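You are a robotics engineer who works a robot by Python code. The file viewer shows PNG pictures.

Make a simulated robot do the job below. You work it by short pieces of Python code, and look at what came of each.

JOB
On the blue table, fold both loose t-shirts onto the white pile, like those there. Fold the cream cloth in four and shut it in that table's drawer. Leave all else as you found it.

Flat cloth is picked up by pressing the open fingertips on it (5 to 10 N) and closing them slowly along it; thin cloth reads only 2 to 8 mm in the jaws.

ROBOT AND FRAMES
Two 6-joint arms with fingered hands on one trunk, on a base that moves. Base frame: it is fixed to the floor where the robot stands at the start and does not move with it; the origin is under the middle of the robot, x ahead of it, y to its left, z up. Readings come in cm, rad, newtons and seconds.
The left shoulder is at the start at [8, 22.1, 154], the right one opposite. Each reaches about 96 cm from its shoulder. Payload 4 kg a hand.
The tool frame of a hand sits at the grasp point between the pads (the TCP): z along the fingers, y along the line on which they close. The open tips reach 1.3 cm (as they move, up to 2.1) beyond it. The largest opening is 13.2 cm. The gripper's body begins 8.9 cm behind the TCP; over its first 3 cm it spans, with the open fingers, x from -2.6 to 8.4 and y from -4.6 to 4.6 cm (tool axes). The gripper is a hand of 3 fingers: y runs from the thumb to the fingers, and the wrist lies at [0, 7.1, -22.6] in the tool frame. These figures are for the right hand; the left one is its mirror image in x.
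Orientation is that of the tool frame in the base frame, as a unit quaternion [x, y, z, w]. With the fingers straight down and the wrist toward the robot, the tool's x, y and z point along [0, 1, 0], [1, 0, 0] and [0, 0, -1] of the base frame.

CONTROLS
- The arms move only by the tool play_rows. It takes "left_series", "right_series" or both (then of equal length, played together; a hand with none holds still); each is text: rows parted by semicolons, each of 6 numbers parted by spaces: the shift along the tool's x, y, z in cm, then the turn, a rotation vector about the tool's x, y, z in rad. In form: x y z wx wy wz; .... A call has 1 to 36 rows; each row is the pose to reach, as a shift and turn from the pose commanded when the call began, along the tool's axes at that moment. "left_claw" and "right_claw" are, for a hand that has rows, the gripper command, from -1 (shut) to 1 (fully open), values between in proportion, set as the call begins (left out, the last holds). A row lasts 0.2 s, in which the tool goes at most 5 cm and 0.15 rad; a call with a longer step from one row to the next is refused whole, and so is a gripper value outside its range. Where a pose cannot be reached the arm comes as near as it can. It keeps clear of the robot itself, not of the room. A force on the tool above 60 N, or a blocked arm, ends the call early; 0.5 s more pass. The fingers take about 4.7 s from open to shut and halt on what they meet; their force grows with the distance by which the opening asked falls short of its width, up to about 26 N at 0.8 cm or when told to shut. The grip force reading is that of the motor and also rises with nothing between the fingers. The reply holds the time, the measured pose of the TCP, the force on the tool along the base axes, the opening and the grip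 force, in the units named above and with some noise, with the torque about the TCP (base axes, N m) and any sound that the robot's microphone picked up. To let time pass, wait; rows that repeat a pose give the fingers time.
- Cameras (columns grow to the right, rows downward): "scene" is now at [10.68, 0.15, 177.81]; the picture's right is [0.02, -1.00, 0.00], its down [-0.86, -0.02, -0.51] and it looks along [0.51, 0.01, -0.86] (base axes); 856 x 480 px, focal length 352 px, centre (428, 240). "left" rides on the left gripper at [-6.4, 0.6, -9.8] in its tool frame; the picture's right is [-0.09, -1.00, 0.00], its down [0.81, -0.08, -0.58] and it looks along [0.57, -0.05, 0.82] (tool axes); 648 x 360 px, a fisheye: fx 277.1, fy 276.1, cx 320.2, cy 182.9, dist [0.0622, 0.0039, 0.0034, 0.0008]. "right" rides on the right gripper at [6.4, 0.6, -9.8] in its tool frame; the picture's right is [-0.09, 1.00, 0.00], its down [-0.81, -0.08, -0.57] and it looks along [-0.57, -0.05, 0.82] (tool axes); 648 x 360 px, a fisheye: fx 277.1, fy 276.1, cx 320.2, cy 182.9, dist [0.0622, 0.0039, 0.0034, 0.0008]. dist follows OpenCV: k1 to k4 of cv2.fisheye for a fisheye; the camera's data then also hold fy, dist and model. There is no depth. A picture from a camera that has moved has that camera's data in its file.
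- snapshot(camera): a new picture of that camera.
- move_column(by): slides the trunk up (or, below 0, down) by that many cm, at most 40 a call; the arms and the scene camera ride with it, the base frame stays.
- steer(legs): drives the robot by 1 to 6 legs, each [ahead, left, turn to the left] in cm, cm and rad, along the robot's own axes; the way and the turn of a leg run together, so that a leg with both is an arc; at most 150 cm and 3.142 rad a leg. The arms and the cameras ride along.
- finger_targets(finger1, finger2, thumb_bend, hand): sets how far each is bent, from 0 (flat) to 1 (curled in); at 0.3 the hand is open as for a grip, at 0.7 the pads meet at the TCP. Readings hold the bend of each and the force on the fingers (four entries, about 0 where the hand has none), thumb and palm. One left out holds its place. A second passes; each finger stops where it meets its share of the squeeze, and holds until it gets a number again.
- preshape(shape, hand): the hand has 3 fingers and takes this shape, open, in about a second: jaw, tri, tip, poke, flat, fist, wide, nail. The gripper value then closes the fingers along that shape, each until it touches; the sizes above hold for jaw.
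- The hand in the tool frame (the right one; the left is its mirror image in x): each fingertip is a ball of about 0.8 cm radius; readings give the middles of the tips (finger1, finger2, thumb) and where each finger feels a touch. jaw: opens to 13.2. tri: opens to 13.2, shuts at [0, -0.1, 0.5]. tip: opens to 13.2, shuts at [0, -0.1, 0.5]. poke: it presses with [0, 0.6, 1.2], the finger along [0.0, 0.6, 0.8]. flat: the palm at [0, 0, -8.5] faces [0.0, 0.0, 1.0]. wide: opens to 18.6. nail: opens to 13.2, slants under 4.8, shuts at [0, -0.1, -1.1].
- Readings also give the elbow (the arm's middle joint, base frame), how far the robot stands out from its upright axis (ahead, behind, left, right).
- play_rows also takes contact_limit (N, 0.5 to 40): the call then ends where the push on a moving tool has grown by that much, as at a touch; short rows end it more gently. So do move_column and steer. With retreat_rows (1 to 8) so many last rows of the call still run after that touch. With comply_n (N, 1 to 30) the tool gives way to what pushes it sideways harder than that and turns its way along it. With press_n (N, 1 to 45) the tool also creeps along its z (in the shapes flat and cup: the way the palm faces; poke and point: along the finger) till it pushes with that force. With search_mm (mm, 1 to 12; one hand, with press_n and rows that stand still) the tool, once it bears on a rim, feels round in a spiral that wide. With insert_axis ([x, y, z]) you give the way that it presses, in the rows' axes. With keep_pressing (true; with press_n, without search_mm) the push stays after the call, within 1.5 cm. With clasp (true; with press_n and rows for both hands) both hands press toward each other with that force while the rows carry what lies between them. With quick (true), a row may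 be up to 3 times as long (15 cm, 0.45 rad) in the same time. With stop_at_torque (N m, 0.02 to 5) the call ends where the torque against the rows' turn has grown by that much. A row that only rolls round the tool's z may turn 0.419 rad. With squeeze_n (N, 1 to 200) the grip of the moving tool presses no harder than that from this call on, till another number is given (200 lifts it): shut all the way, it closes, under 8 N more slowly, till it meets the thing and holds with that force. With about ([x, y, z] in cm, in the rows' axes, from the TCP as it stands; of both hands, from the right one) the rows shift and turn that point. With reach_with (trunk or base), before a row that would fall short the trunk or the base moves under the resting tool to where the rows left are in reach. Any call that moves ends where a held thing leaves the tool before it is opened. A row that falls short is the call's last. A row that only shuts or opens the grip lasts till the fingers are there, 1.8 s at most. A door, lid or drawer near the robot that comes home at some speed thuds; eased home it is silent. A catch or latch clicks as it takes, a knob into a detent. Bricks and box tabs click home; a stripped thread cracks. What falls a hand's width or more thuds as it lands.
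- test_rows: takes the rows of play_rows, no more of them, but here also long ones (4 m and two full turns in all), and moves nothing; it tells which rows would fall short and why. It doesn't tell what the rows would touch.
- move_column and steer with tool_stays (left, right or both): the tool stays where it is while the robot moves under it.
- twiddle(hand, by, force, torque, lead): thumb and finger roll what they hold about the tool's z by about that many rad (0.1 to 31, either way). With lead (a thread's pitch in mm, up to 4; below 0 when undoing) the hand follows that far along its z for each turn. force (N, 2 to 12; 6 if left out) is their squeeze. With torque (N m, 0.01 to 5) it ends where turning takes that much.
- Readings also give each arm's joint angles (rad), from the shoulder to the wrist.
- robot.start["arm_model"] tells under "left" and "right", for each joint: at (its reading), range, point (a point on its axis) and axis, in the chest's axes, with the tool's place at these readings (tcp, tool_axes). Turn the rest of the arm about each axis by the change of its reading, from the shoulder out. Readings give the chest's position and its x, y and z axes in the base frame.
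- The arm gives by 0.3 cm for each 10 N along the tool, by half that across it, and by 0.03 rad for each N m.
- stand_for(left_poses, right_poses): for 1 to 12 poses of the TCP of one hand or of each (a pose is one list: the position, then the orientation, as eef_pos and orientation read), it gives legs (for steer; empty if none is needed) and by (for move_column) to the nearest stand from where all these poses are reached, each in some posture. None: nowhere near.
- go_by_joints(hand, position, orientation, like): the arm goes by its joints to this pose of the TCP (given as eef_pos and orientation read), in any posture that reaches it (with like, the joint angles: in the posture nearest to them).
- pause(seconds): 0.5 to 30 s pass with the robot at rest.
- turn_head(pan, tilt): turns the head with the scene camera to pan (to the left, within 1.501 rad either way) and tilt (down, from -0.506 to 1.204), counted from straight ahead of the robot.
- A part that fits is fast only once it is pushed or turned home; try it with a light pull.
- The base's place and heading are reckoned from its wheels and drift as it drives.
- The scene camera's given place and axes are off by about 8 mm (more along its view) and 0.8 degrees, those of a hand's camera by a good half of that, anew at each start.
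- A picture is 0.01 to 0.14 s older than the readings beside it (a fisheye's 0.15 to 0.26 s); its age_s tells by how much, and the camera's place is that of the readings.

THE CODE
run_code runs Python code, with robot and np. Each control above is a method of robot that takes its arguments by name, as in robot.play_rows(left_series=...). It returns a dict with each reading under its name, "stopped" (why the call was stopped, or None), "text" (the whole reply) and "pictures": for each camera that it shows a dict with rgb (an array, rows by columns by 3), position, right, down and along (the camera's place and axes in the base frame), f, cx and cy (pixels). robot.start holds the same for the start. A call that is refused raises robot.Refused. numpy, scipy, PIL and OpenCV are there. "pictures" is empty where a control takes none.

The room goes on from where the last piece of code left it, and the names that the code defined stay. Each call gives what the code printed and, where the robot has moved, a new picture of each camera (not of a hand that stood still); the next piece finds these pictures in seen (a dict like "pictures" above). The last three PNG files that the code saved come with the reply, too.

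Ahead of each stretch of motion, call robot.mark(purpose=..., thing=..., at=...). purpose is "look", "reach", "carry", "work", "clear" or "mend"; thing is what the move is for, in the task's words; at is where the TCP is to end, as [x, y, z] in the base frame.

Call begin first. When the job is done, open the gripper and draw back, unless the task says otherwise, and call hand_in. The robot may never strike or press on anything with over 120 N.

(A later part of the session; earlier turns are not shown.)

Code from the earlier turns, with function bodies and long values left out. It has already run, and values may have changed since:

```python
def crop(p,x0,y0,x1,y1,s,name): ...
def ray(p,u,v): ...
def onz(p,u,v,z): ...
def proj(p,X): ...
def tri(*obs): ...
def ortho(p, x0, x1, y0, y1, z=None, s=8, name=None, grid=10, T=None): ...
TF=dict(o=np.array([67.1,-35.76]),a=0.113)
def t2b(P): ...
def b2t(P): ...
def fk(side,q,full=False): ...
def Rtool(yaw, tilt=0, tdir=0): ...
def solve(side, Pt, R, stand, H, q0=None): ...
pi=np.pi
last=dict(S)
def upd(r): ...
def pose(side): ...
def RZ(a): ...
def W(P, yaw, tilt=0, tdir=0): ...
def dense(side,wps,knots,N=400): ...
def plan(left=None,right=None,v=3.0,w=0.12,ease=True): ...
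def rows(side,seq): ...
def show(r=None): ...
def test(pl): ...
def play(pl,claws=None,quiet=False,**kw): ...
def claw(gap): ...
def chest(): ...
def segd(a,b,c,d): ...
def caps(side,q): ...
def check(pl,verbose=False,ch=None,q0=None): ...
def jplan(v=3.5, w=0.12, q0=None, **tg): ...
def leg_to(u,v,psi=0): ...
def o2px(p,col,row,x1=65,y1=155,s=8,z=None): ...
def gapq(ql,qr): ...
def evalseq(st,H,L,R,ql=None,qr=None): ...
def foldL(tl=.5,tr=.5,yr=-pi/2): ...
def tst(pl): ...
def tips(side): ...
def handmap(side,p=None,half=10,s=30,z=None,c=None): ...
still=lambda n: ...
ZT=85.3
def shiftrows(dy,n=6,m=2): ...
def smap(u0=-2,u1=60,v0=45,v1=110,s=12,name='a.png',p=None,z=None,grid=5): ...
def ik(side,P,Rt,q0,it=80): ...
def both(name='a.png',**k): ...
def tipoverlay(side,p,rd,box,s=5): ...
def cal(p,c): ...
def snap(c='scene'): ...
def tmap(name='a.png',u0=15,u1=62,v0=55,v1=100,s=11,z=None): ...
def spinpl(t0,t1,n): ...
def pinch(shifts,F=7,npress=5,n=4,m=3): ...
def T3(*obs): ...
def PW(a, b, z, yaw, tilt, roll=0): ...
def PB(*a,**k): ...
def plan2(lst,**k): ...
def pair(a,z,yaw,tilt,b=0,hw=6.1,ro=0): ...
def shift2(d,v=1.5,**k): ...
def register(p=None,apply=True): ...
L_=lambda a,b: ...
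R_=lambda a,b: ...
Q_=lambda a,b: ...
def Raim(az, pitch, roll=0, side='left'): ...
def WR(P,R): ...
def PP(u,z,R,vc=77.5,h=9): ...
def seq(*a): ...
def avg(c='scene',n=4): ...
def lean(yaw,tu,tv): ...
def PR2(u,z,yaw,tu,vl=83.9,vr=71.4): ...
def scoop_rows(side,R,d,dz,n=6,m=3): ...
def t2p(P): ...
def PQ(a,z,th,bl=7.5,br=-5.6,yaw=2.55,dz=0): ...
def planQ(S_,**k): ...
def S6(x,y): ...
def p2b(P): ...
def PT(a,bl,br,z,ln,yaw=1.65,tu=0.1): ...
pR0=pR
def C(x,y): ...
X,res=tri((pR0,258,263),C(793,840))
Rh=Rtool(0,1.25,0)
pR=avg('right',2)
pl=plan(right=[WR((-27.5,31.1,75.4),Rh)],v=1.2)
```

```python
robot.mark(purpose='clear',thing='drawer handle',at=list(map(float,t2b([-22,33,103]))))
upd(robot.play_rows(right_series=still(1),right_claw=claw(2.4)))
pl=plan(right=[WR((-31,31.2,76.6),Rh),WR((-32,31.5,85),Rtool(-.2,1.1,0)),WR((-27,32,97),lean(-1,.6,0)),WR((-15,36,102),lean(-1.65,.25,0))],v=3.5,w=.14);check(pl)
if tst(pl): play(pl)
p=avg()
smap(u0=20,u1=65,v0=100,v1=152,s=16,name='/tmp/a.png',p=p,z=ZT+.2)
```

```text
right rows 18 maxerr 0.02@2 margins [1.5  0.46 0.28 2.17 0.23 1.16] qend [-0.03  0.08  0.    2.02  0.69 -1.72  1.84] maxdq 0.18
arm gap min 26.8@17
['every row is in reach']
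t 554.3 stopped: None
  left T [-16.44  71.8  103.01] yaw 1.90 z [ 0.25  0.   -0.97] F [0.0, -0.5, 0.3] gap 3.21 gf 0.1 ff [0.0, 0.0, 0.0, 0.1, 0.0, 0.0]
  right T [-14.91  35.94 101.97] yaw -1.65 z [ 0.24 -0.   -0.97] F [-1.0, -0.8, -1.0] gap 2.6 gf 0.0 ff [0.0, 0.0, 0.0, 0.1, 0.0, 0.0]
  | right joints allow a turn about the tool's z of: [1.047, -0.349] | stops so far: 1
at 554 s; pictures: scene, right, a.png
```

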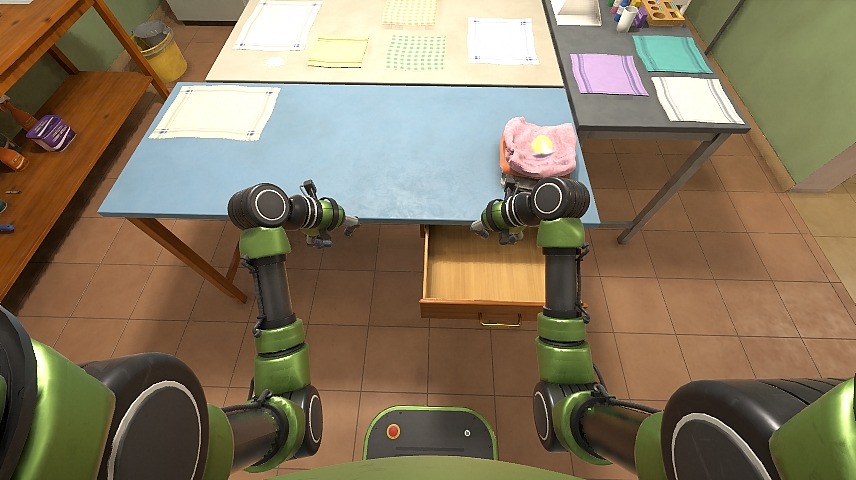

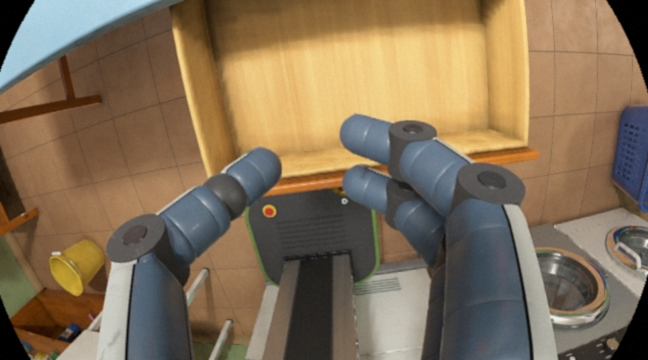

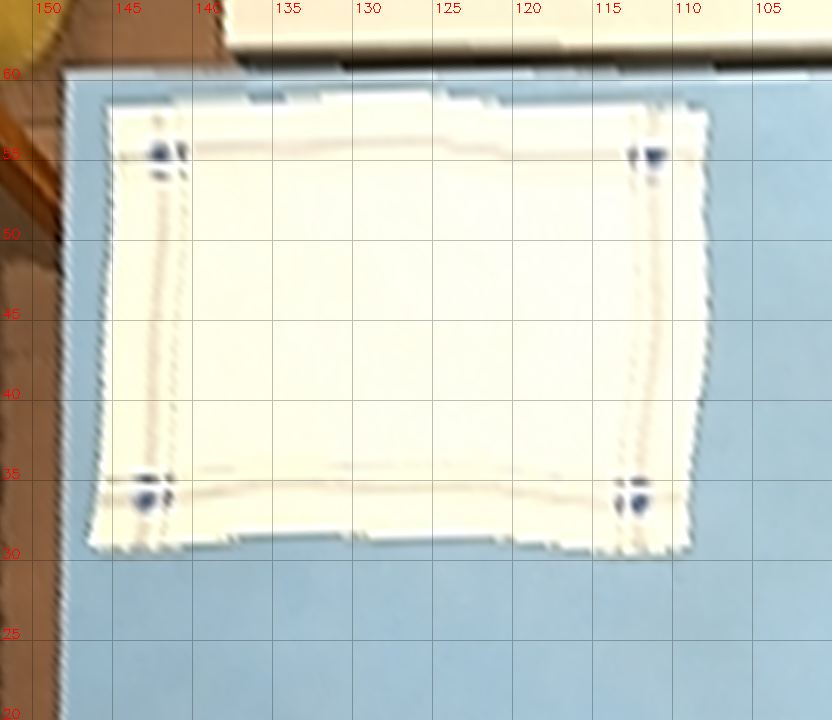

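```python
import itertools
res=[]
ql=np.array(last['left_joint angles']);qr=np.array(last['right_joint angles'])
for far in('right','left'):
 for sv,D,H in itertools.product((100,105,110),(8,16,24),(138,143)):
  for tu in(.2,.35):
    st=(-19,sv,0);L=[];R_=[]
    for v,z,tv in [(110.5,86.6,0),(110.5-D,88,0),(127-D,98,0),(143.7-D,87.6,0)]:
        f=((55.7,v,z),lean((-1 if far=='right' else 1)*pi/2,tu,tv));n_=((32.8,v+.8,z),lean((1 if far=='right' else -1)*pi/2,0,tv))
        L.append(n_ if far=='right' else f);R_.append(f if far=='right' else n_)
    o=evalseq(st,H,L,R_,ql,qr)
    res.append((far,sv,D,H,tu,[float(x[0][0]) for x in o],[float(max(x[1],x[2])) for x in o]))
for r in sorted(res,key=lambda r:(max(r[6])>.2,-min(r[5])))[:14]: print(r)
```

```text
('left', 110, 8, 143, 0.35, [4.4, 4.7, 0.6, -0.5], [0.0, 0.0, 0.0, 0.0])
('right', 110, 24, 138, 0.35, [5.0, -0.6, 2.4, 5.2], [0.0, 0.0, 0.0, 0.0])
('left', 100, 16, 143, 0.35, [2.3, 4.7, 0.1, -0.7], [0.0, 0.0, 0.0, 0.0])
('left', 100, 16, 138, 0.2, [2.6, 6.6, 0.1, -1.0], [0.0, 0.0, 0.0, 0.0])
('left', 100, 24, 138, 0.35, [1.2, 4.7, 1.8, -1.1], [0.0, 0.0, 0.0, 0.0])
('left', 105, 8, 138, 0.2, [3.8, 5.7, -0.8, -1.2], [0.0, 0.0, 0.0, 0.0])
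('left', 105, 16, 138, 0.35, [2.2, 4.7, 1.1, -1.7], [0.0, 0.0, 0.0, 0.0])
('left', 110, 8, 138, 0.35, [3.3, 4.7, 0.3, -2.2], [0.0, 0.0, 0.0, 0.0])
('left', 100, 16, 138, 0.35, [1.2, 4.4, -0.1, -2.5], [0.0, 0.0, 0.0, 0.0])
('left', 105, 8, 138, 0.35, [2.2, 3.8, -0.9, -2.8], [0.0, 0.0, 0.0, 0.0])
('right', 100, 8, 143, 0.2, [15.4, 10.4, 13.4, 20.8], [20.1, 7.2, 16.3, 47.1])
('right', 105, 8, 143, 0.2, [13.2, 7.2, 9.4, 22.0], [14.3, 0.0, 6.1, 41.7])
('right', 100, 8, 138, 0.2, [12.3, 7.0, 9.3, 20.9], [11.5, 0.0, 10.1, 43.5])
('right', 100, 16, 143, 0.2, [15.4, 6.5, 7.2, 20.9], [20.1, 0.0, 0.0, 38.4])
at 554 s; pictures: none, as the robot has not moved
```

```python
res=[]
for sv,D,H,tu in itertools.product((102,107),(14,20,26),(141,146.5),(.08,.18)):
    st=(-14,sv,0);L=[];R_=[]
    for v,z,tvf,tvn,dtu in [(110.5,86.6,0,0,0),(110.5-D,88,.15,-.3,0),(127-D,98,0,-.2,.05),(143.7-D,87.6,-.15,-.3,.1)]:
        R_.append(((55.7,v,z),lean(-pi/2,tu+dtu,tvf)));L.append(((32.8,v+.8,z),lean(pi/2,0,tvn)))
    o=evalseq(st,H,L,R_,ql,qr)
    res.append((sv,D,H,tu,[float(x[0][0]) for x in o],[float(max(x[1],x[2])) for x in o]))
for r in sorted(res,key=lambda r:(max(r[5])>.2,-min(r[4])))[:12]: print(r)
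```

```text
(107, 26, 141, 0.08, [8.6, 7.5, 6.1, 7.8], [0.0, 0.0, 0.0, 0.0])
(107, 26, 141, 0.18, [7.4, 6.8, 5.5, 6.6], [0.0, 0.0, 0.0, 0.0])
(102, 14, 141, 0.08, [9.5, 9.7, 8.5, 21.2], [2.2, 0.0, 0.0, 31.9])
(102, 14, 146.5, 0.08, [15.9, 9.7, 8.5, 21.1], [16.1, 0.0, 0.0, 37.3])
(102, 20, 141, 0.08, [9.5, 9.7, 8.5, 18.6], [2.2, 0.0, 0.0, 23.1])
(102, 20, 146.5, 0.08, [15.9, 9.7, 8.5, 21.5], [16.1, 0.0, 0.0, 29.8])
(102, 26, 146.5, 0.08, [15.9, 9.7, 8.5, 18.7], [16.1, 0.0, 0.0, 21.6])
(107, 14, 141, 0.08, [8.6, 9.7, 8.5, 19.1], [0.0, 0.0, 0.0, 24.6])
(107, 14, 146.5, 0.08, [13.3, 9.7, 8.5, 21.9], [9.7, 0.0, 0.0, 31.1])
(107, 20, 146.5, 0.08, [13.3, 9.7, 8.5, 19.3], [9.7, 0.0, 0.0, 23.1])
(107, 20, 141, 0.08, [8.6, 9.1, 7.9, 14.2], [0.0, 0.0, 0.0, 14.3])
(102, 26, 141, 0.08, [9.5, 8.8, 7.6, 13.1], [2.2, 0.0, 0.0, 12.2])
at 554 s; pictures: none, as the robot has not moved
```

```python
res=[]
for su,sv,H,tu,tvf0,tvn0 in itertools.product((-14,),(107,),(138,141,144),(.08,.18),(0,-.12),(0,.15)):
    st=(su,sv,0);L=[];R_=[]
    for v,z,tvf,tvn,dtu in [(143.5,86.6,tvf0,tvn0,0),(143.5,91,tvf0,.3,0),(127,98,0,.3,.05),(110.5,87.6,.15,.3,.1)]:
        L.append(((55.7,v,z),lean(pi/2,tu+dtu,tvf)));R_.append(((32.8,v+.8,z),lean(-pi/2,0,tvn)))
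    o=evalseq(st,H,L,R_,ql,qr)
    res.append((su,sv,H,tu,tvf0,tvn0,[float(x[0][0]) for x in o],[(float(x[1]),float(x[2])) for x in o]))
for r in sorted(res,key=lambda r:(np.max(r[7])>.2,-min(r[6])))[:12]: print(r)
```

```text
(-14, 107, 141, 0.08, 0, 0.15, [2.7, 1.7, 1.6, 7.0], [(0.0, 0.0), (0.0, 0.0), (0.0, 0.0), (0.0, 0.0)])
(-14, 107, 141, 0.18, -0.12, 0.15, [2.5, 1.7, 1.3, 6.1], [(0.0, 0.0), (0.0, 0.0), (0.0, 0.0), (0.0, 0.0)])
(-14, 107, 138, 0.08, -0.12, 0.15, [2.6, 1.3, 0.6, 6.4], [(0.0, 0.0), (0.0, 0.0), (0.0, 0.0), (0.0, 0.0)])
(-14, 107, 138, 0.18, -0.12, 0.15, [0.3, 0.2, 0.3, 5.6], [(0.0, 0.0), (0.0, 0.0), (0.0, 0.0), (0.0, 0.0)])
(-14, 107, 141, 0.18, 0, 0.15, [0.3, 0.1, 1.3, 6.1], [(0.0, 0.0), (0.0, 0.0), (0.0, 0.0), (0.0, 0.0)])
(-14, 107, 138, 0.08, 0, 0.15, [0.1, -0.3, 0.6, 6.4], [(0.0, 0.0), (0.0, 0.0), (0.0, 0.0), (0.0, 0.0)])
(-14, 107, 138, 0.08, -0.12, 0, [-0.5, 1.3, 0.6, 6.4], [(0.0, 0.0), (0.0, 0.0), (0.0, 0.0), (0.0, 0.0)])
(-14, 107, 138, 0.18, 0, 0.15, [-1.4, -1.3, 0.3, 5.6], [(0.0, 0.0), (0.0, 0.0), (0.0, 0.0), (0.0, 0.0)])
(-14, 107, 138, 0.18, -0.12, 0, [-2.3, 0.2, 0.3, 5.6], [(0.0, 0.0), (0.0, 0.0), (0.0, 0.0), (0.0, 0.0)])
(-14, 107, 138, 0.08, 0, 0, [-2.9, -0.3, 0.6, 6.4], [(0.0, 0.0), (0.0, 0.0), (0.0, 0.0), (0.0, 0.0)])
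(-14, 107, 138, 0.18, 0, 0, [-4.1, -1.3, 0.3, 5.6], [(0.0, 0.0), (0.0, 0.0), (0.0, 0.0), (0.0, 0.0)])
(-14, 107, 144, 0.08, 0, 0.15, [4.4, 4.1, 2.6, 7.5], [(6.9, 4.7), (0.0, 0.0), (0.0, 0.0), (0.0, 0.0)])
at 554 s; pictures: none, as the robot has not moved
```

```python
robot.mark(purpose='reach',thing='cream cloth (right corners)',at=list(map(float,t2b([55.7,110.3,87]))))
lg=leg_to(-14.3,106.5,0);print(lg)
upd(robot.steer(legs=[lg]));show()
if not last['stopped']:
    upd(robot.move_column(by=-5.5))
    register();show()
print(b2t(np.r_[last['robot x, y, heading'][:2],0]),last['robot x, y, heading'][2]-TF['a'])
p=avg();smap(u0=20,u1=65,v0=100,v1=152,s=16,name='/tmp/a.png',p=p,z=ZT+.2)
```

```text
[53.10106034536117, 57.087702377129354, -0.0015033052985955753]
t 558.4 stopped: None
  left T [ 39.54 130.2  102.91] yaw 1.91 z [ 0.25  0.   -0.97] F [0.0, -0.3, 0.8] gap 3.21 gf 0.0 ff [0.0, 0.0, 0.0, 0.0, 0.0, 0.0]
  right T [ 41.25  94.31 101.95] yaw -1.64 z [ 0.24 -0.   -0.97] F [-0.3, -0.8, -0.7] gap 2.6 gf 0.1 ff [0.1, 0.0, 0.0, 0.0, 0.0, 0.0]
  | stops so far: 1
reg [2.2859, 0.9104, 0.0057] n 114 19 res 0.08
reg [0.018, -0.0347, 0.0003] n 115 21 res 0.05
t 559.6 stopped: None
  left T [ 37.94 128.91  97.58] yaw 1.90 z [ 0.25  0.   -0.97] F [-0.2, -0.6, 0.7] gap 3.21 gf 0.0 ff [0.1, 0.0, 0.0, 0.0, 0.0, 0.1]
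  right T [39.44 92.96 96.55] yaw -1.65 z [ 0.25 -0.   -0.97] F [-0.7, -0.6, 0.3] gap 2.6 gf 0.1 ff [0.0, 0.0, 0.0, 0.1, 0.0, 0.0]
  | stops so far: 1
[-12.95 106.48   0.  ] 0.004467692060798806
at 560 s; pictures: scene, right, left, a.png
```

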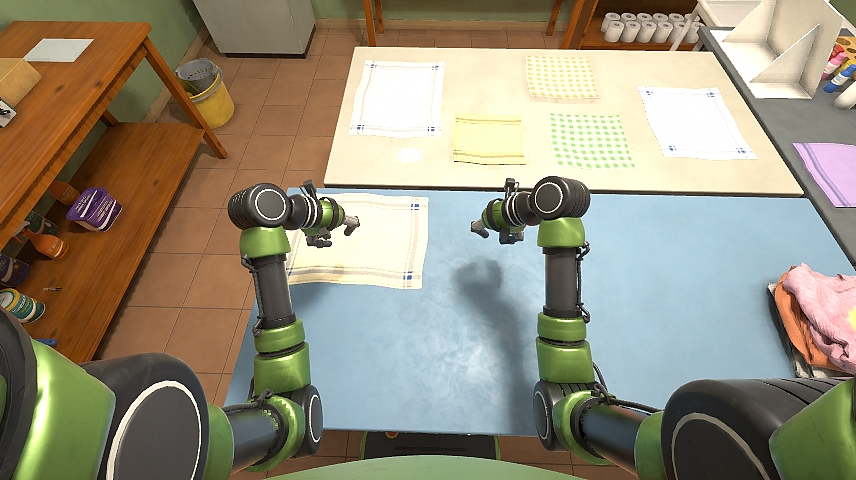

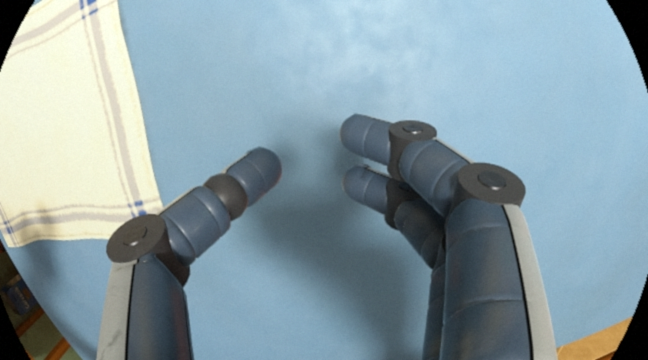

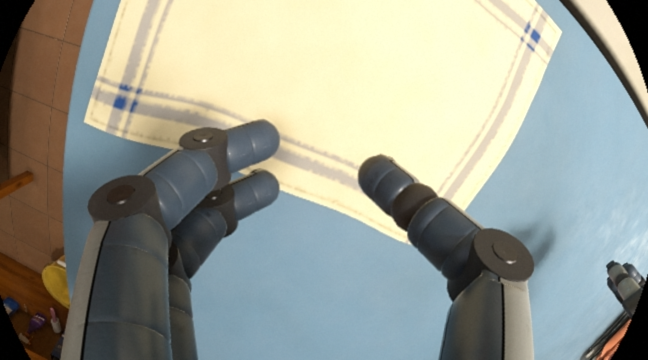

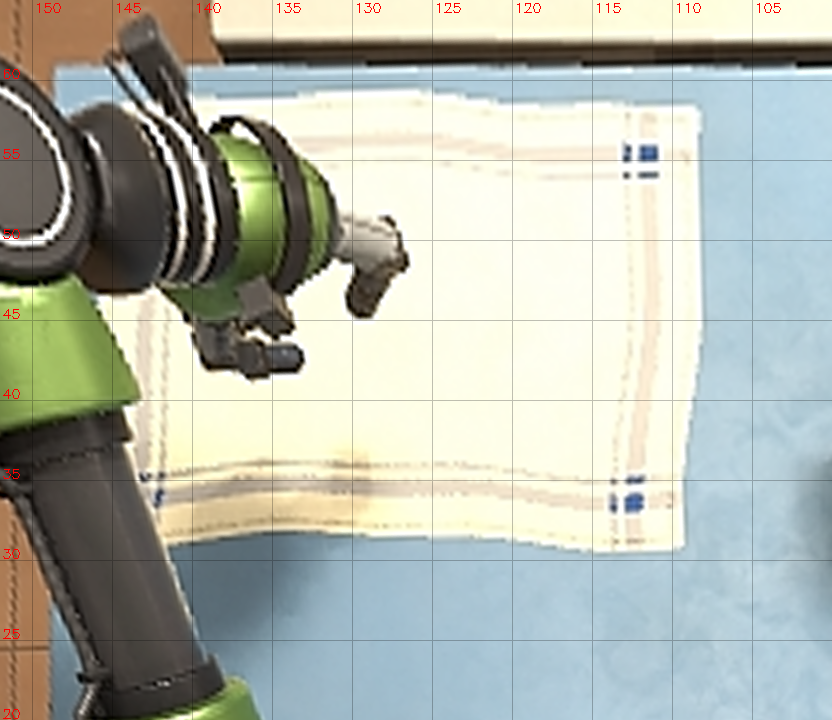

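```python
pl=plan(left=[WR((34,117,93.5),lean(1.7,.08,-.05)),WR((33,112,89.3),lean(pi/2,0,0))],right=[WR((52,106,93),lean(-1.6,.15,0)),WR((56,111,89.3),lean(-pi/2,.08,0))],v=3.5);check(pl)
if tst(pl): play(pl,claws=dict(left=claw(2.1),right=claw(2.1)))
both('/tmp/b.png',half=6,s=45,z=ZT+.15)
```

```text
left rows 10 maxerr 0.02@9 margins [1.61 1.16 0.45 2.12 0.27 1.  ] qend [-0.25  0.06  0.    1.86  0.68 -1.68  1.98] maxdq 0.06
right rows 10 maxerr 0.02@7 margins [1.56 1.27 0.58 2.18 0.3  1.11] qend [-0.31  0.74  0.    0.82  0.66 -1.3   1.76] maxdq 0.20
arm gap min 8.2@9
['every row is in reach']
t 562.3 stopped: None
  left T [ 32.86 111.96  89.28] yaw 1.57 z [-0. -0. -1.] F [0.2, 0.1, 0.8] gap 2.11 gf 0.1 ff [0.0, 0.0, 0.0, 0.1, 0.0, 0.0]
  right T [ 55.98 111.05  89.16] yaw -1.57 z [ 0.08 -0.   -1.  ] F [-0.2, 0.3, -1.0] gap 2.02 gf 0.1 ff [0.0, 0.0, 0.1, 0.0, 0.0, 0.0]
  | left joints allow a turn about the tool's z of: [0.524, -1.047] | right joints allow a turn about the tool's z of: [1.047, -0.524] | stops so far: 1
at 562 s; pictures: scene, right, left, b.png
```

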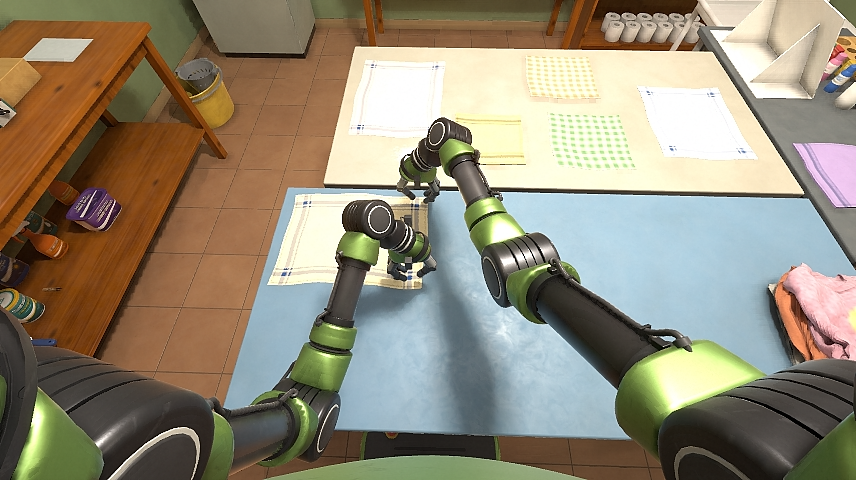

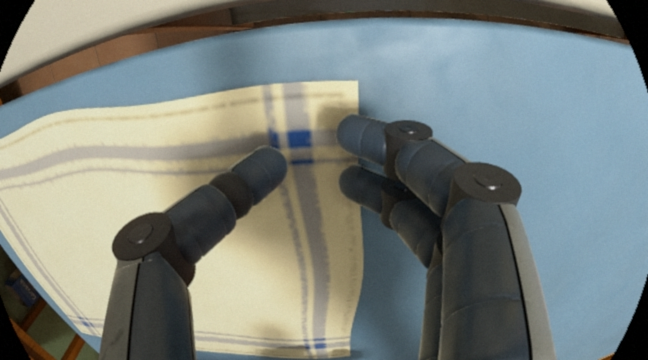

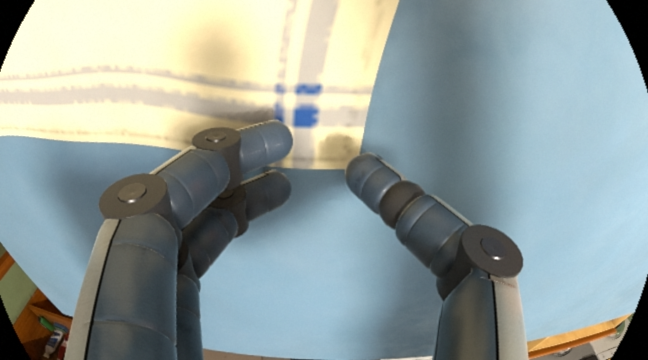

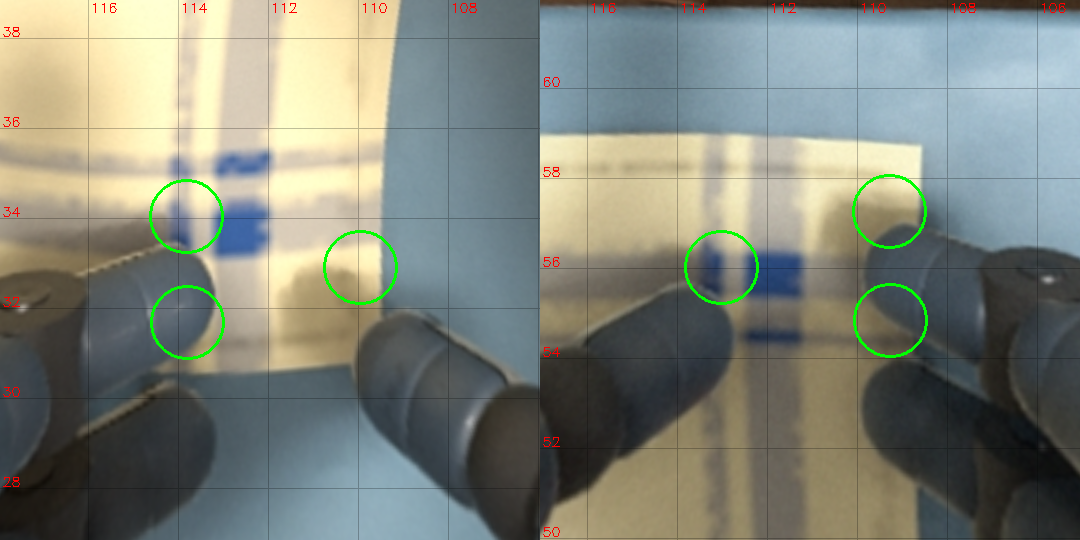

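```python
play(plan(left=[WR((32.7,112.05,86.95),lean(pi/2,0,0))],right=[WR((56.4,110.95,86.95),lean(-pi/2,.06,0))],v=1.5),quiet=True)
pinch(dict(left=.9,right=-.9),F=7,npress=4,n=3,m=3)
robot.mark(purpose='work',thing='cream cloth (first fold)',at=list(map(float,t2b([44.5,116,87.5]))))
def CF(v,z,tvf,tvn,tu,un=32.7,uf=56.4,dv=1): return WR((un,v+dv/2,z),lean(pi/2,0,tvn)),WR((uf,v-dv/2,z),lean(-pi/2,tu,tvf))
pl=planQ([CF(110.5,88,0,0,.08),CF(98,88.3,.1,-.15,.08,dv=.5),CF(86.5,89,.15,-.25,.08,dv=0)],v=2.6);check(pl)
if tst(pl): play(pl)
p=avg();smap(u0=20,u1=65,v0=75,v1=130,s=16,name='/tmp/a.png',p=p,z=ZT+.2)
```

```text
pressed [('left', 86.49, [-1.1, -0.3, 8.6]), ('right', 86.48, [-1.1, -2.0, 8.9])]
t 566.6 stopped: None
  left T [ 32.83 113.01  86.5 ] yaw 1.57 z [ 0.01  0.   -1.  ] F [0.1, 1.0, 8.1] gap 0.0 gf 26.0 ff [0.0, 0.0, 0.1, 0.0, 0.0, 0.1]
  right T [ 56.48 111.87  86.36] yaw -1.57 z [ 0.06  0.   -1.  ] F [-0.3, -0.5, 3.8] gap 0.0 gf 25.9 ff [0.0, 0.0, 0.0, 0.0, 0.0, 0.0]
  | left_mean force: [0.79, 0.03, 8.58] | right_mean force: [-0.9, -0.91, 6.31] | left joints allow a turn about the tool's z of: [0.524, -1.047] | right joints allow a turn about the tool's z of: [1.047, -0.175] | stops so far: 1
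left rows 13 maxerr 0.02@0 margins [1.2  1.19 0.74 2.1  0.37 0.84] qend [-0.67  0.28  0.    1.49  0.76 -1.19  2.16] maxdq 0.05
right rows 13 maxerr 0.01@12 margins [1.56 1.37 0.62 2.01 0.38 1.29] qend [ 0.14  0.66  0.    0.92  0.85 -1.62  1.43] maxdq 0.13
arm gap min 5.9@12
['every row is in reach']
t 571.1 stopped: None
  left T [32.59 86.57 88.71] yaw 1.57 z [-0.   -0.25 -0.97] F [0.2, 0.3, 0.6] gap 0.0 gf 6.2 ff [0.1, 0.0, 0.0, 0.0, 0.0, 0.0]
  right T [56.37 86.49 88.86] yaw -1.56 z [ 0.08  0.15 -0.99] F [-0.5, 0.5, -0.9] gap 0.13 gf 23.9 ff [0.0, 0.0, 0.0, 0.0, 0.0, 0.0]
  | left joints allow a turn about the tool's z of: [1.396, -0.524] | right joints allow a turn about the tool's z of: [1.396, -1.047] | stops so far: 1
at 571 s; pictures: scene, right, left, a.png
```

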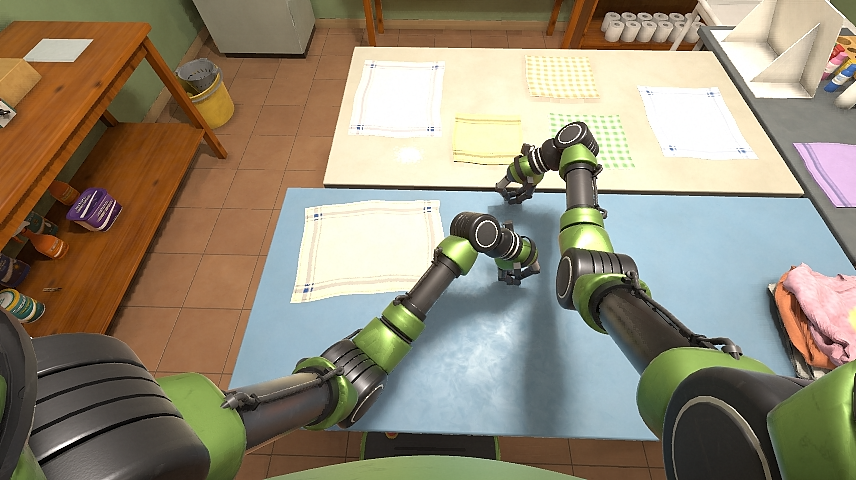

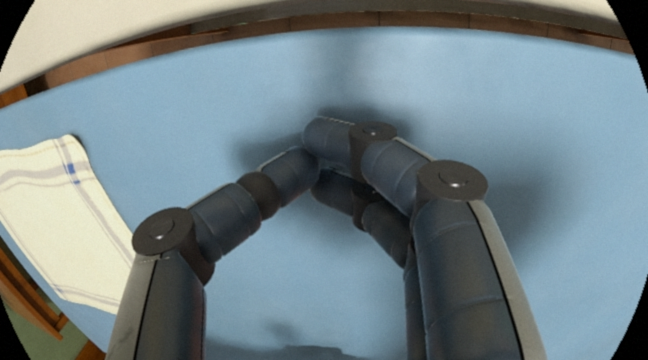

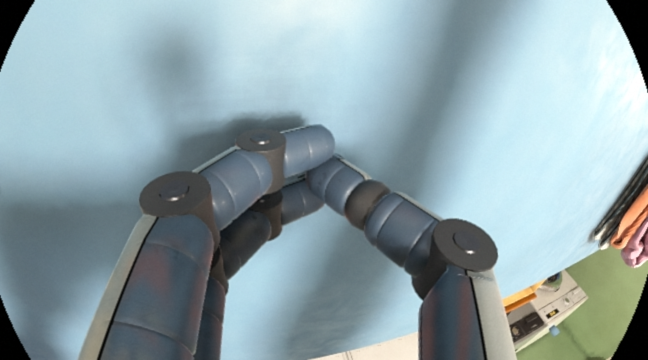

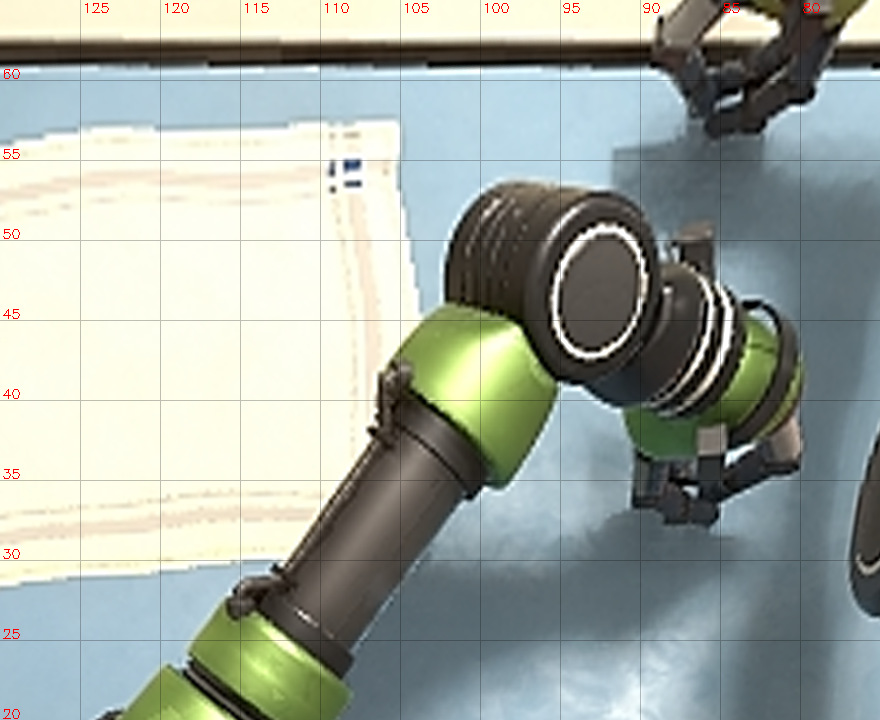

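```python
robot.mark(purpose='mend',thing='cream cloth (slipped from the pinch)',at=list(map(float,t2b([54.5,108.5,87]))))
pl=plan(left=[WR((32.5,95,91.5),lean(1.62,0,-.15)),WR((32,106.5,89.5),lean(1.66,0,0))],right=[WR((55.5,96,91.5),lean(-1.52,.08,.05)),WR((54.7,108.7,89.5),lean(-1.5,.06,0))],v=3.2);check(pl)
if tst(pl): play(pl,claws=dict(left=claw(4),right=claw(4)))
both('/tmp/b.png',half=7,s=40,z=ZT+.15)
```

```text
left rows 10 maxerr 0.01@0 margins [1.21 1.21 0.7  2.11 0.45 0.76] qend [-0.4   0.06  0.    1.86  0.61 -1.56  2.16] maxdq 0.07
right rows 10 maxerr 0.02@0 margins [1.59 1.47 0.88 2.02 0.37 1.28] qend [-0.28  0.69  0.    0.91  0.67 -1.42  1.72] maxdq 0.07
arm gap min 4.4@4
['every row is in reach']
t 574.5 stopped: None
  left T [ 32.02 106.47  89.55] yaw 1.66 z [ 0.  0. -1.] F [0.1, -0.6, 0.4] gap 4.2 gf 0.1 ff [0.1, 0.0, 0.0, 0.0, 0.0, 0.0]
  right T [ 54.65 108.64  89.42] yaw -1.50 z [ 0.06 -0.   -1.  ] F [-0.3, 0.5, -0.5] gap 4.09 gf 0.0 ff [0.0, 0.0, 0.0, 0.0, 0.0, 0.0]
  | left joints allow a turn about the tool's z of: [0.698, -0.698] | right joints allow a turn about the tool's z of: [1.047, -0.698] | stops so far: 1
at 575 s; pictures: scene, right, left, b.png
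```

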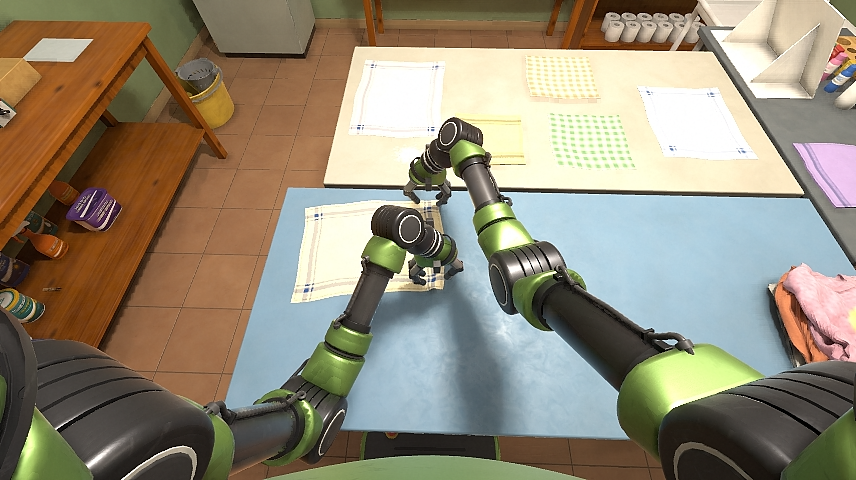

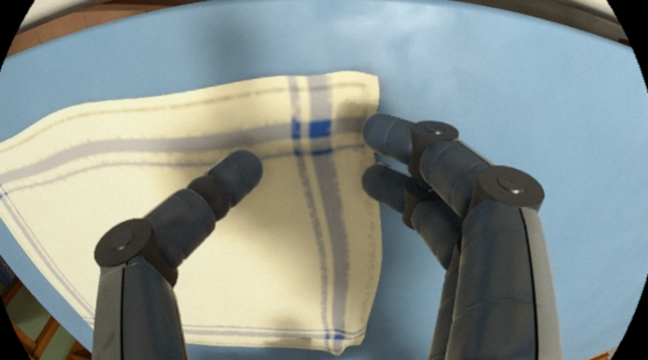

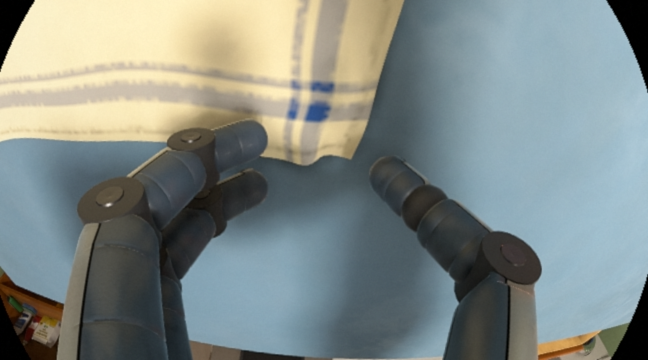

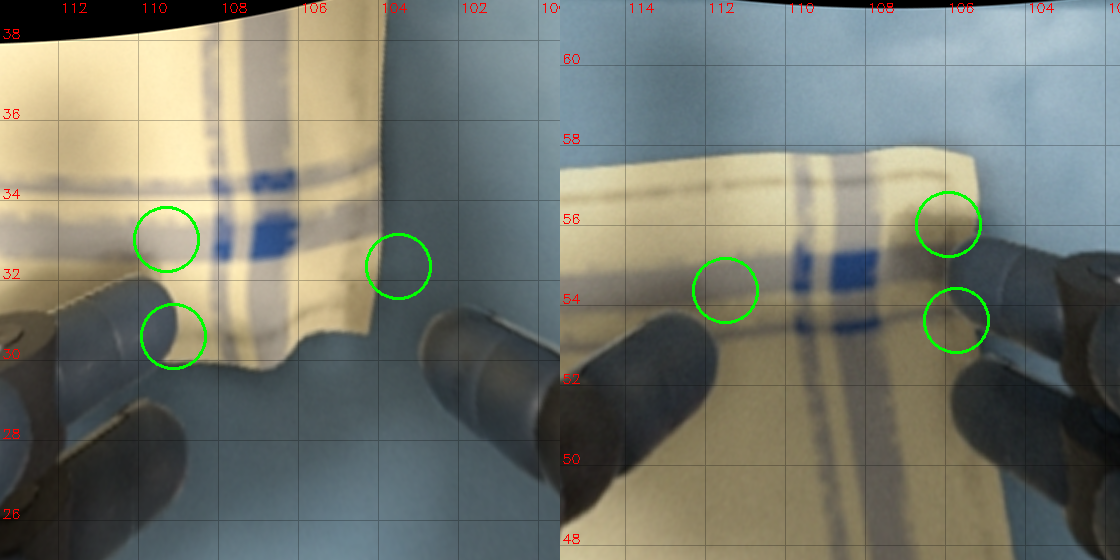

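```python
play(plan(left=[WR((32.8,108,86.95),lean(1.64,0,0))],right=[WR((55,108.9,86.95),lean(-1.5,.05,0))],v=1.5),quiet=True)
pinch(dict(left=1.5,right=-1.5),F=8,npress=4,n=7,m=4)
a=b2t(pose('left')[0]);b=b2t(pose('right')[0])
play(plan(left=[WR(a+[.5,0,3.5],lean(1.64,0,0))],right=[WR(b+[-.5,0,3.5],lean(-1.5,.05,0))],v=1))
```

```text
pressed [('left', 86.41, [-0.7, 1.0, 7.7]), ('right', 86.51, [-2.1, -1.0, 11.9])]
t 580.1 stopped: None
  left T [ 32.77 109.4   86.21] yaw 1.64 z [ 0. -0. -1.] F [1.2, -2.0, 8.1] gap 1.34 gf 26.6 ff [0.1, 0.0, 0.0, 0.0, 0.0, 0.0]
  right T [ 55.09 110.45  86.43] yaw -1.50 z [ 0.05 -0.   -1.  ] F [0.0, 0.5, 5.9] gap 0.0 gf 26.1 ff [0.0, 0.0, 0.0, 0.0, 0.0, 0.0]
  | left_mean force: [0.76, -2.34, 8.75] | right_mean force: [-0.39, -0.45, 7.7] | left joints allow a turn about the tool's z of: [0.698, -0.873] | right joints allow a turn about the tool's z of: [1.047, -0.349] | stops so far: 1
t 581.8 stopped: None
  left T [ 33.18 109.5   89.33] yaw 1.64 z [ 0.    0.01 -1.  ] F [0.0, -0.1, 0.1] gap 1.1 gf 26.0 ff [0.0, 0.0, 0.1, 0.0, 0.0, 0.0]
  right T [ 54.47 110.43  89.6 ] yaw -1.50 z [ 0.05 -0.   -1.  ] F [0.2, -0.4, -1.3] gap 0.0 gf 26.3 ff [0.0, 0.1, 0.1, 0.0, 0.0, 0.0]
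  | left joints allow a turn about the tool's z of: [0.524, -0.873] | right joints allow a turn about the tool's z of: [1.047, -0.524] | stops so far: 1
at 582 s; pictures: scene, right, left
```

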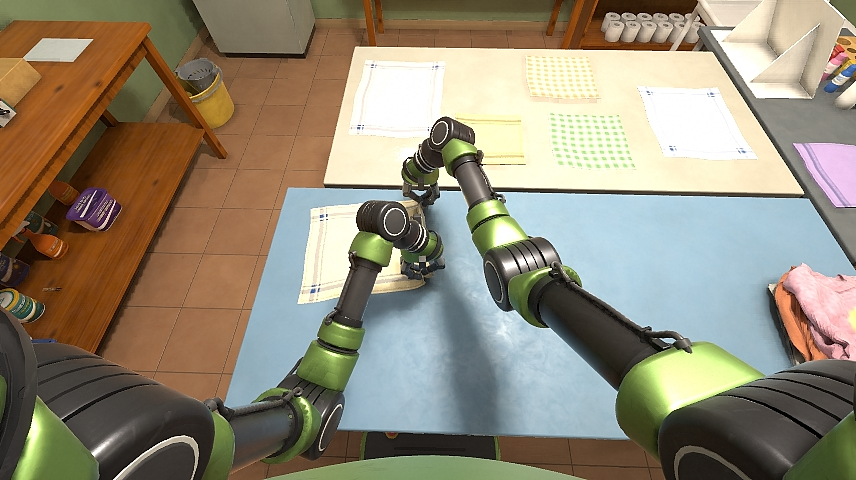

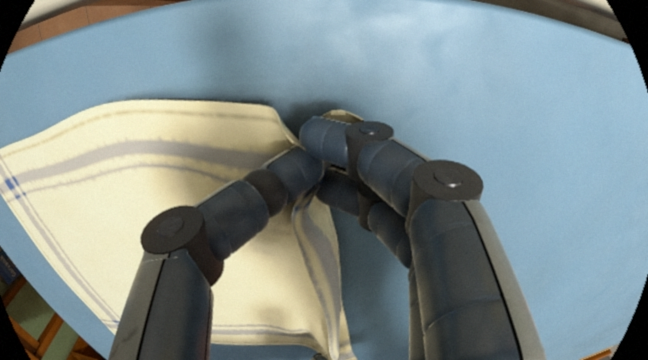

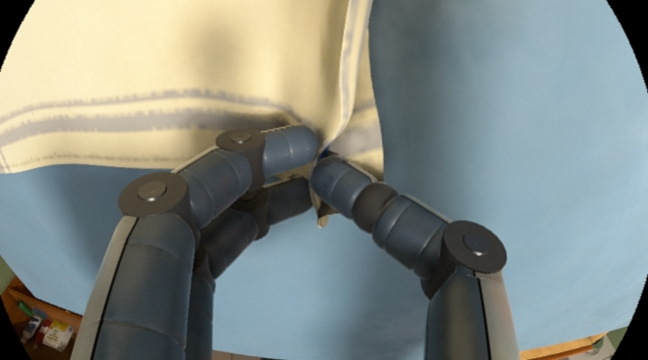

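```python
pL=avg('left',2);pR=avg('right',2)
crop(pL,220,60,430,270,4.5,'/tmp/a.png');crop(pR,220,60,430,270,4.5,'/tmp/b.png')
print(last['left_fingertips'],last['right_fingertips'])
print(last['text'][:900])
```

```text
[[-1.21, 0.84, 0.38], [1.29, 0.79, 0.29], [0.07, -0.61, 0.02]] [[1.2, 0.39, 0.53], [-1.25, 0.71, 0.45], [0.03, -0.43, 0.33]]
clock: 581.8
left_eef_pos: [87.72, 78.57, 89.33]
left_orientation: [-0.11, 0.994, 0.003, 0.0]
left_contact_force: [0.0, -0.1, 0.1]
left_moment: [0.01, 0.02, -0.02]
left_finger_gap: 1.1
left_gripper_force: 26.0
left_shape: jaw
left_bend: [0.7, 0.71, 0.68]
left_finger forces: [0.0, 0.0, 0.1, 0.0, 0.0, 0.0]
left_fingertips: [[-1.21, 0.84, 0.38], [1.29, 0.79, 0.29], [0.07, -0.61, 0.02]]
left_joint angles: [-0.323, 0.061, 0.0, 1.862, 0.63, -1.609, 2.087]
left_elbow: [53.0, 90.9, 103.8]
right_eef_pos: [108.64, 82.64, 89.6]
right_orientation: [0.994, 0.109, 0.026, 0.001]
right_contact_force: [0.2, -0.4, -1.3]
right_moment: [0.1, 0.06, 0.03]
right_finger_gap: 0.0
right_gripper_force: 26.3
right_shape: jaw
right_bend: [0.71, 0.71, 0.7]
right_finger forces: [0.0, 0.1, 0.1, 0.0, 0.0, 0.0]
right_fingertips: [[1.2, 0.39, 0.53], [-1.25, 0.71, 0.45], [0.03, -0.43, 0.33]]
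right_joint angles: [-0.307, 0.
at 582 s; pictures: a.png, b.png
```

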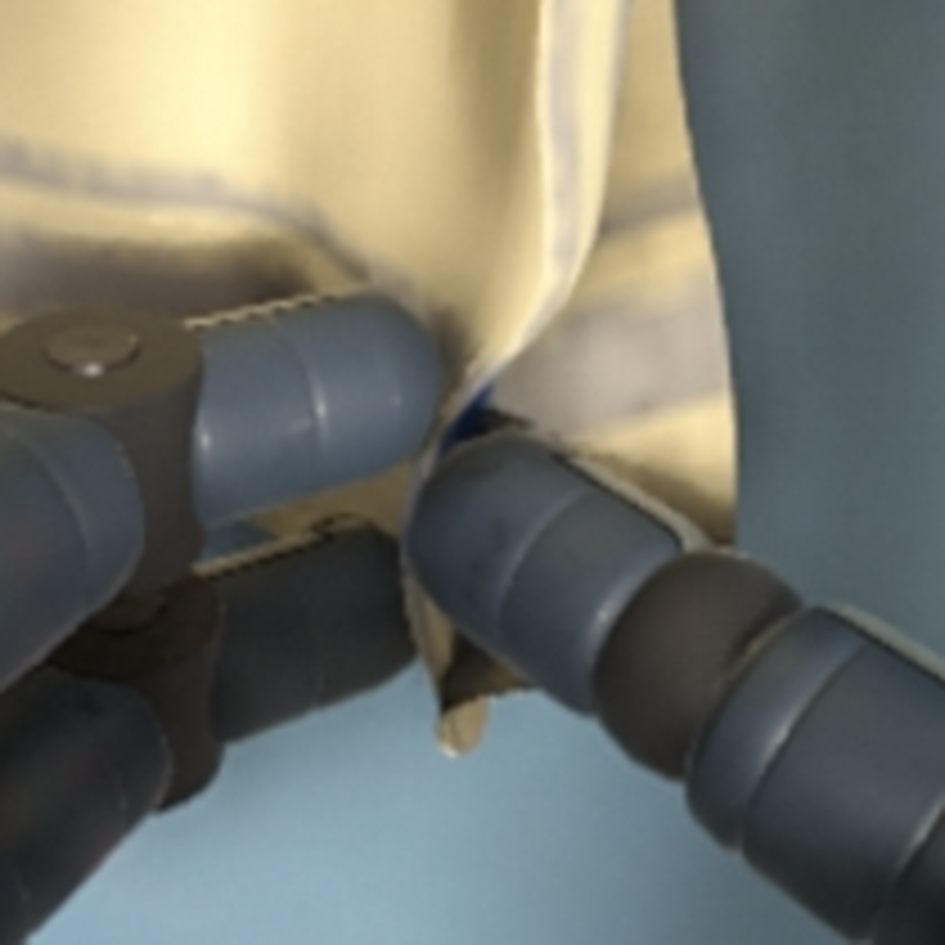

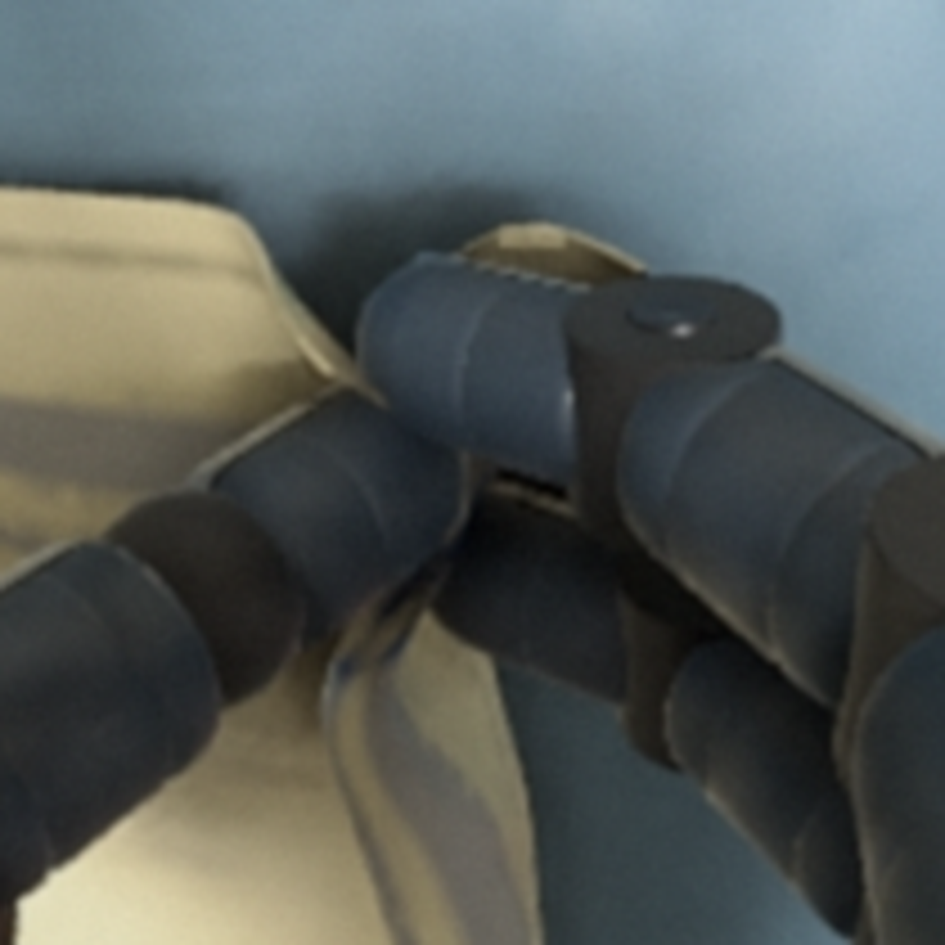

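```python
robot.mark(purpose='work',thing='cream cloth (first fold)',at=list(map(float,t2b([43,119,87.5]))))
def CF(v,z,tvf,tvn,tu,du=0,dv=-.9): return WR((33.3+du,v+dv/2,z),lean(1.64,0,tvn)),WR((54.4+du,v-dv/2,z),lean(-1.5,tu,tvf))
pl=planQ([CF(100,89.3,.1,-.15,.06),CF(90.5,89.8,.15,-.25,.06),CF(92,95,.1,-.25,.06),CF(100,99,.05,-.25,.08,-.5)],v=2);check(pl)
if tst(pl): play(pl)
p=avg();smap(u0=20,u1=65,v0=80,v1=135,s=16,name='/tmp/a.png',p=p,z=ZT+.2)
```

```text
left rows 20 maxerr 0.02@18 margins [1.26 1.22 0.61 2.06 0.42 0.68] qend [-0.43  0.16  0.    1.95  0.81 -1.56  2.3 ] maxdq 0.05
right rows 20 maxerr 0.01@18 margins [1.58 1.47 0.87 2.01 0.24 1.2 ] qend [-0.13  0.61  0.    1.32  0.75 -1.73  1.81] maxdq 0.06
arm gap min 4.1@14
['every row is in reach']
t 586.4 stopped: None
  left T [32.83 99.51 99.  ] yaw 1.64 z [-0.01 -0.25 -0.97] F [0.6, -0.2, 0.6] gap 1.1 gf 26.4 ff [0.0, 0.0, 0.0, 0.0, 0.0, 0.0]
  right T [ 53.98 100.32  98.92] yaw -1.49 z [ 0.07  0.06 -1.  ] F [0.0, -0.1, -0.7] gap 0.0 gf 26.0 ff [0.0, 0.0, 0.0, 0.0, 0.0, 0.0]
  | left joints allow a turn about the tool's z of: [0.698, -0.698] | right joints allow a turn about the tool's z of: [1.222, -0.524] | stops so far: 1
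at 586 s; pictures: scene, right, left, a.png
```

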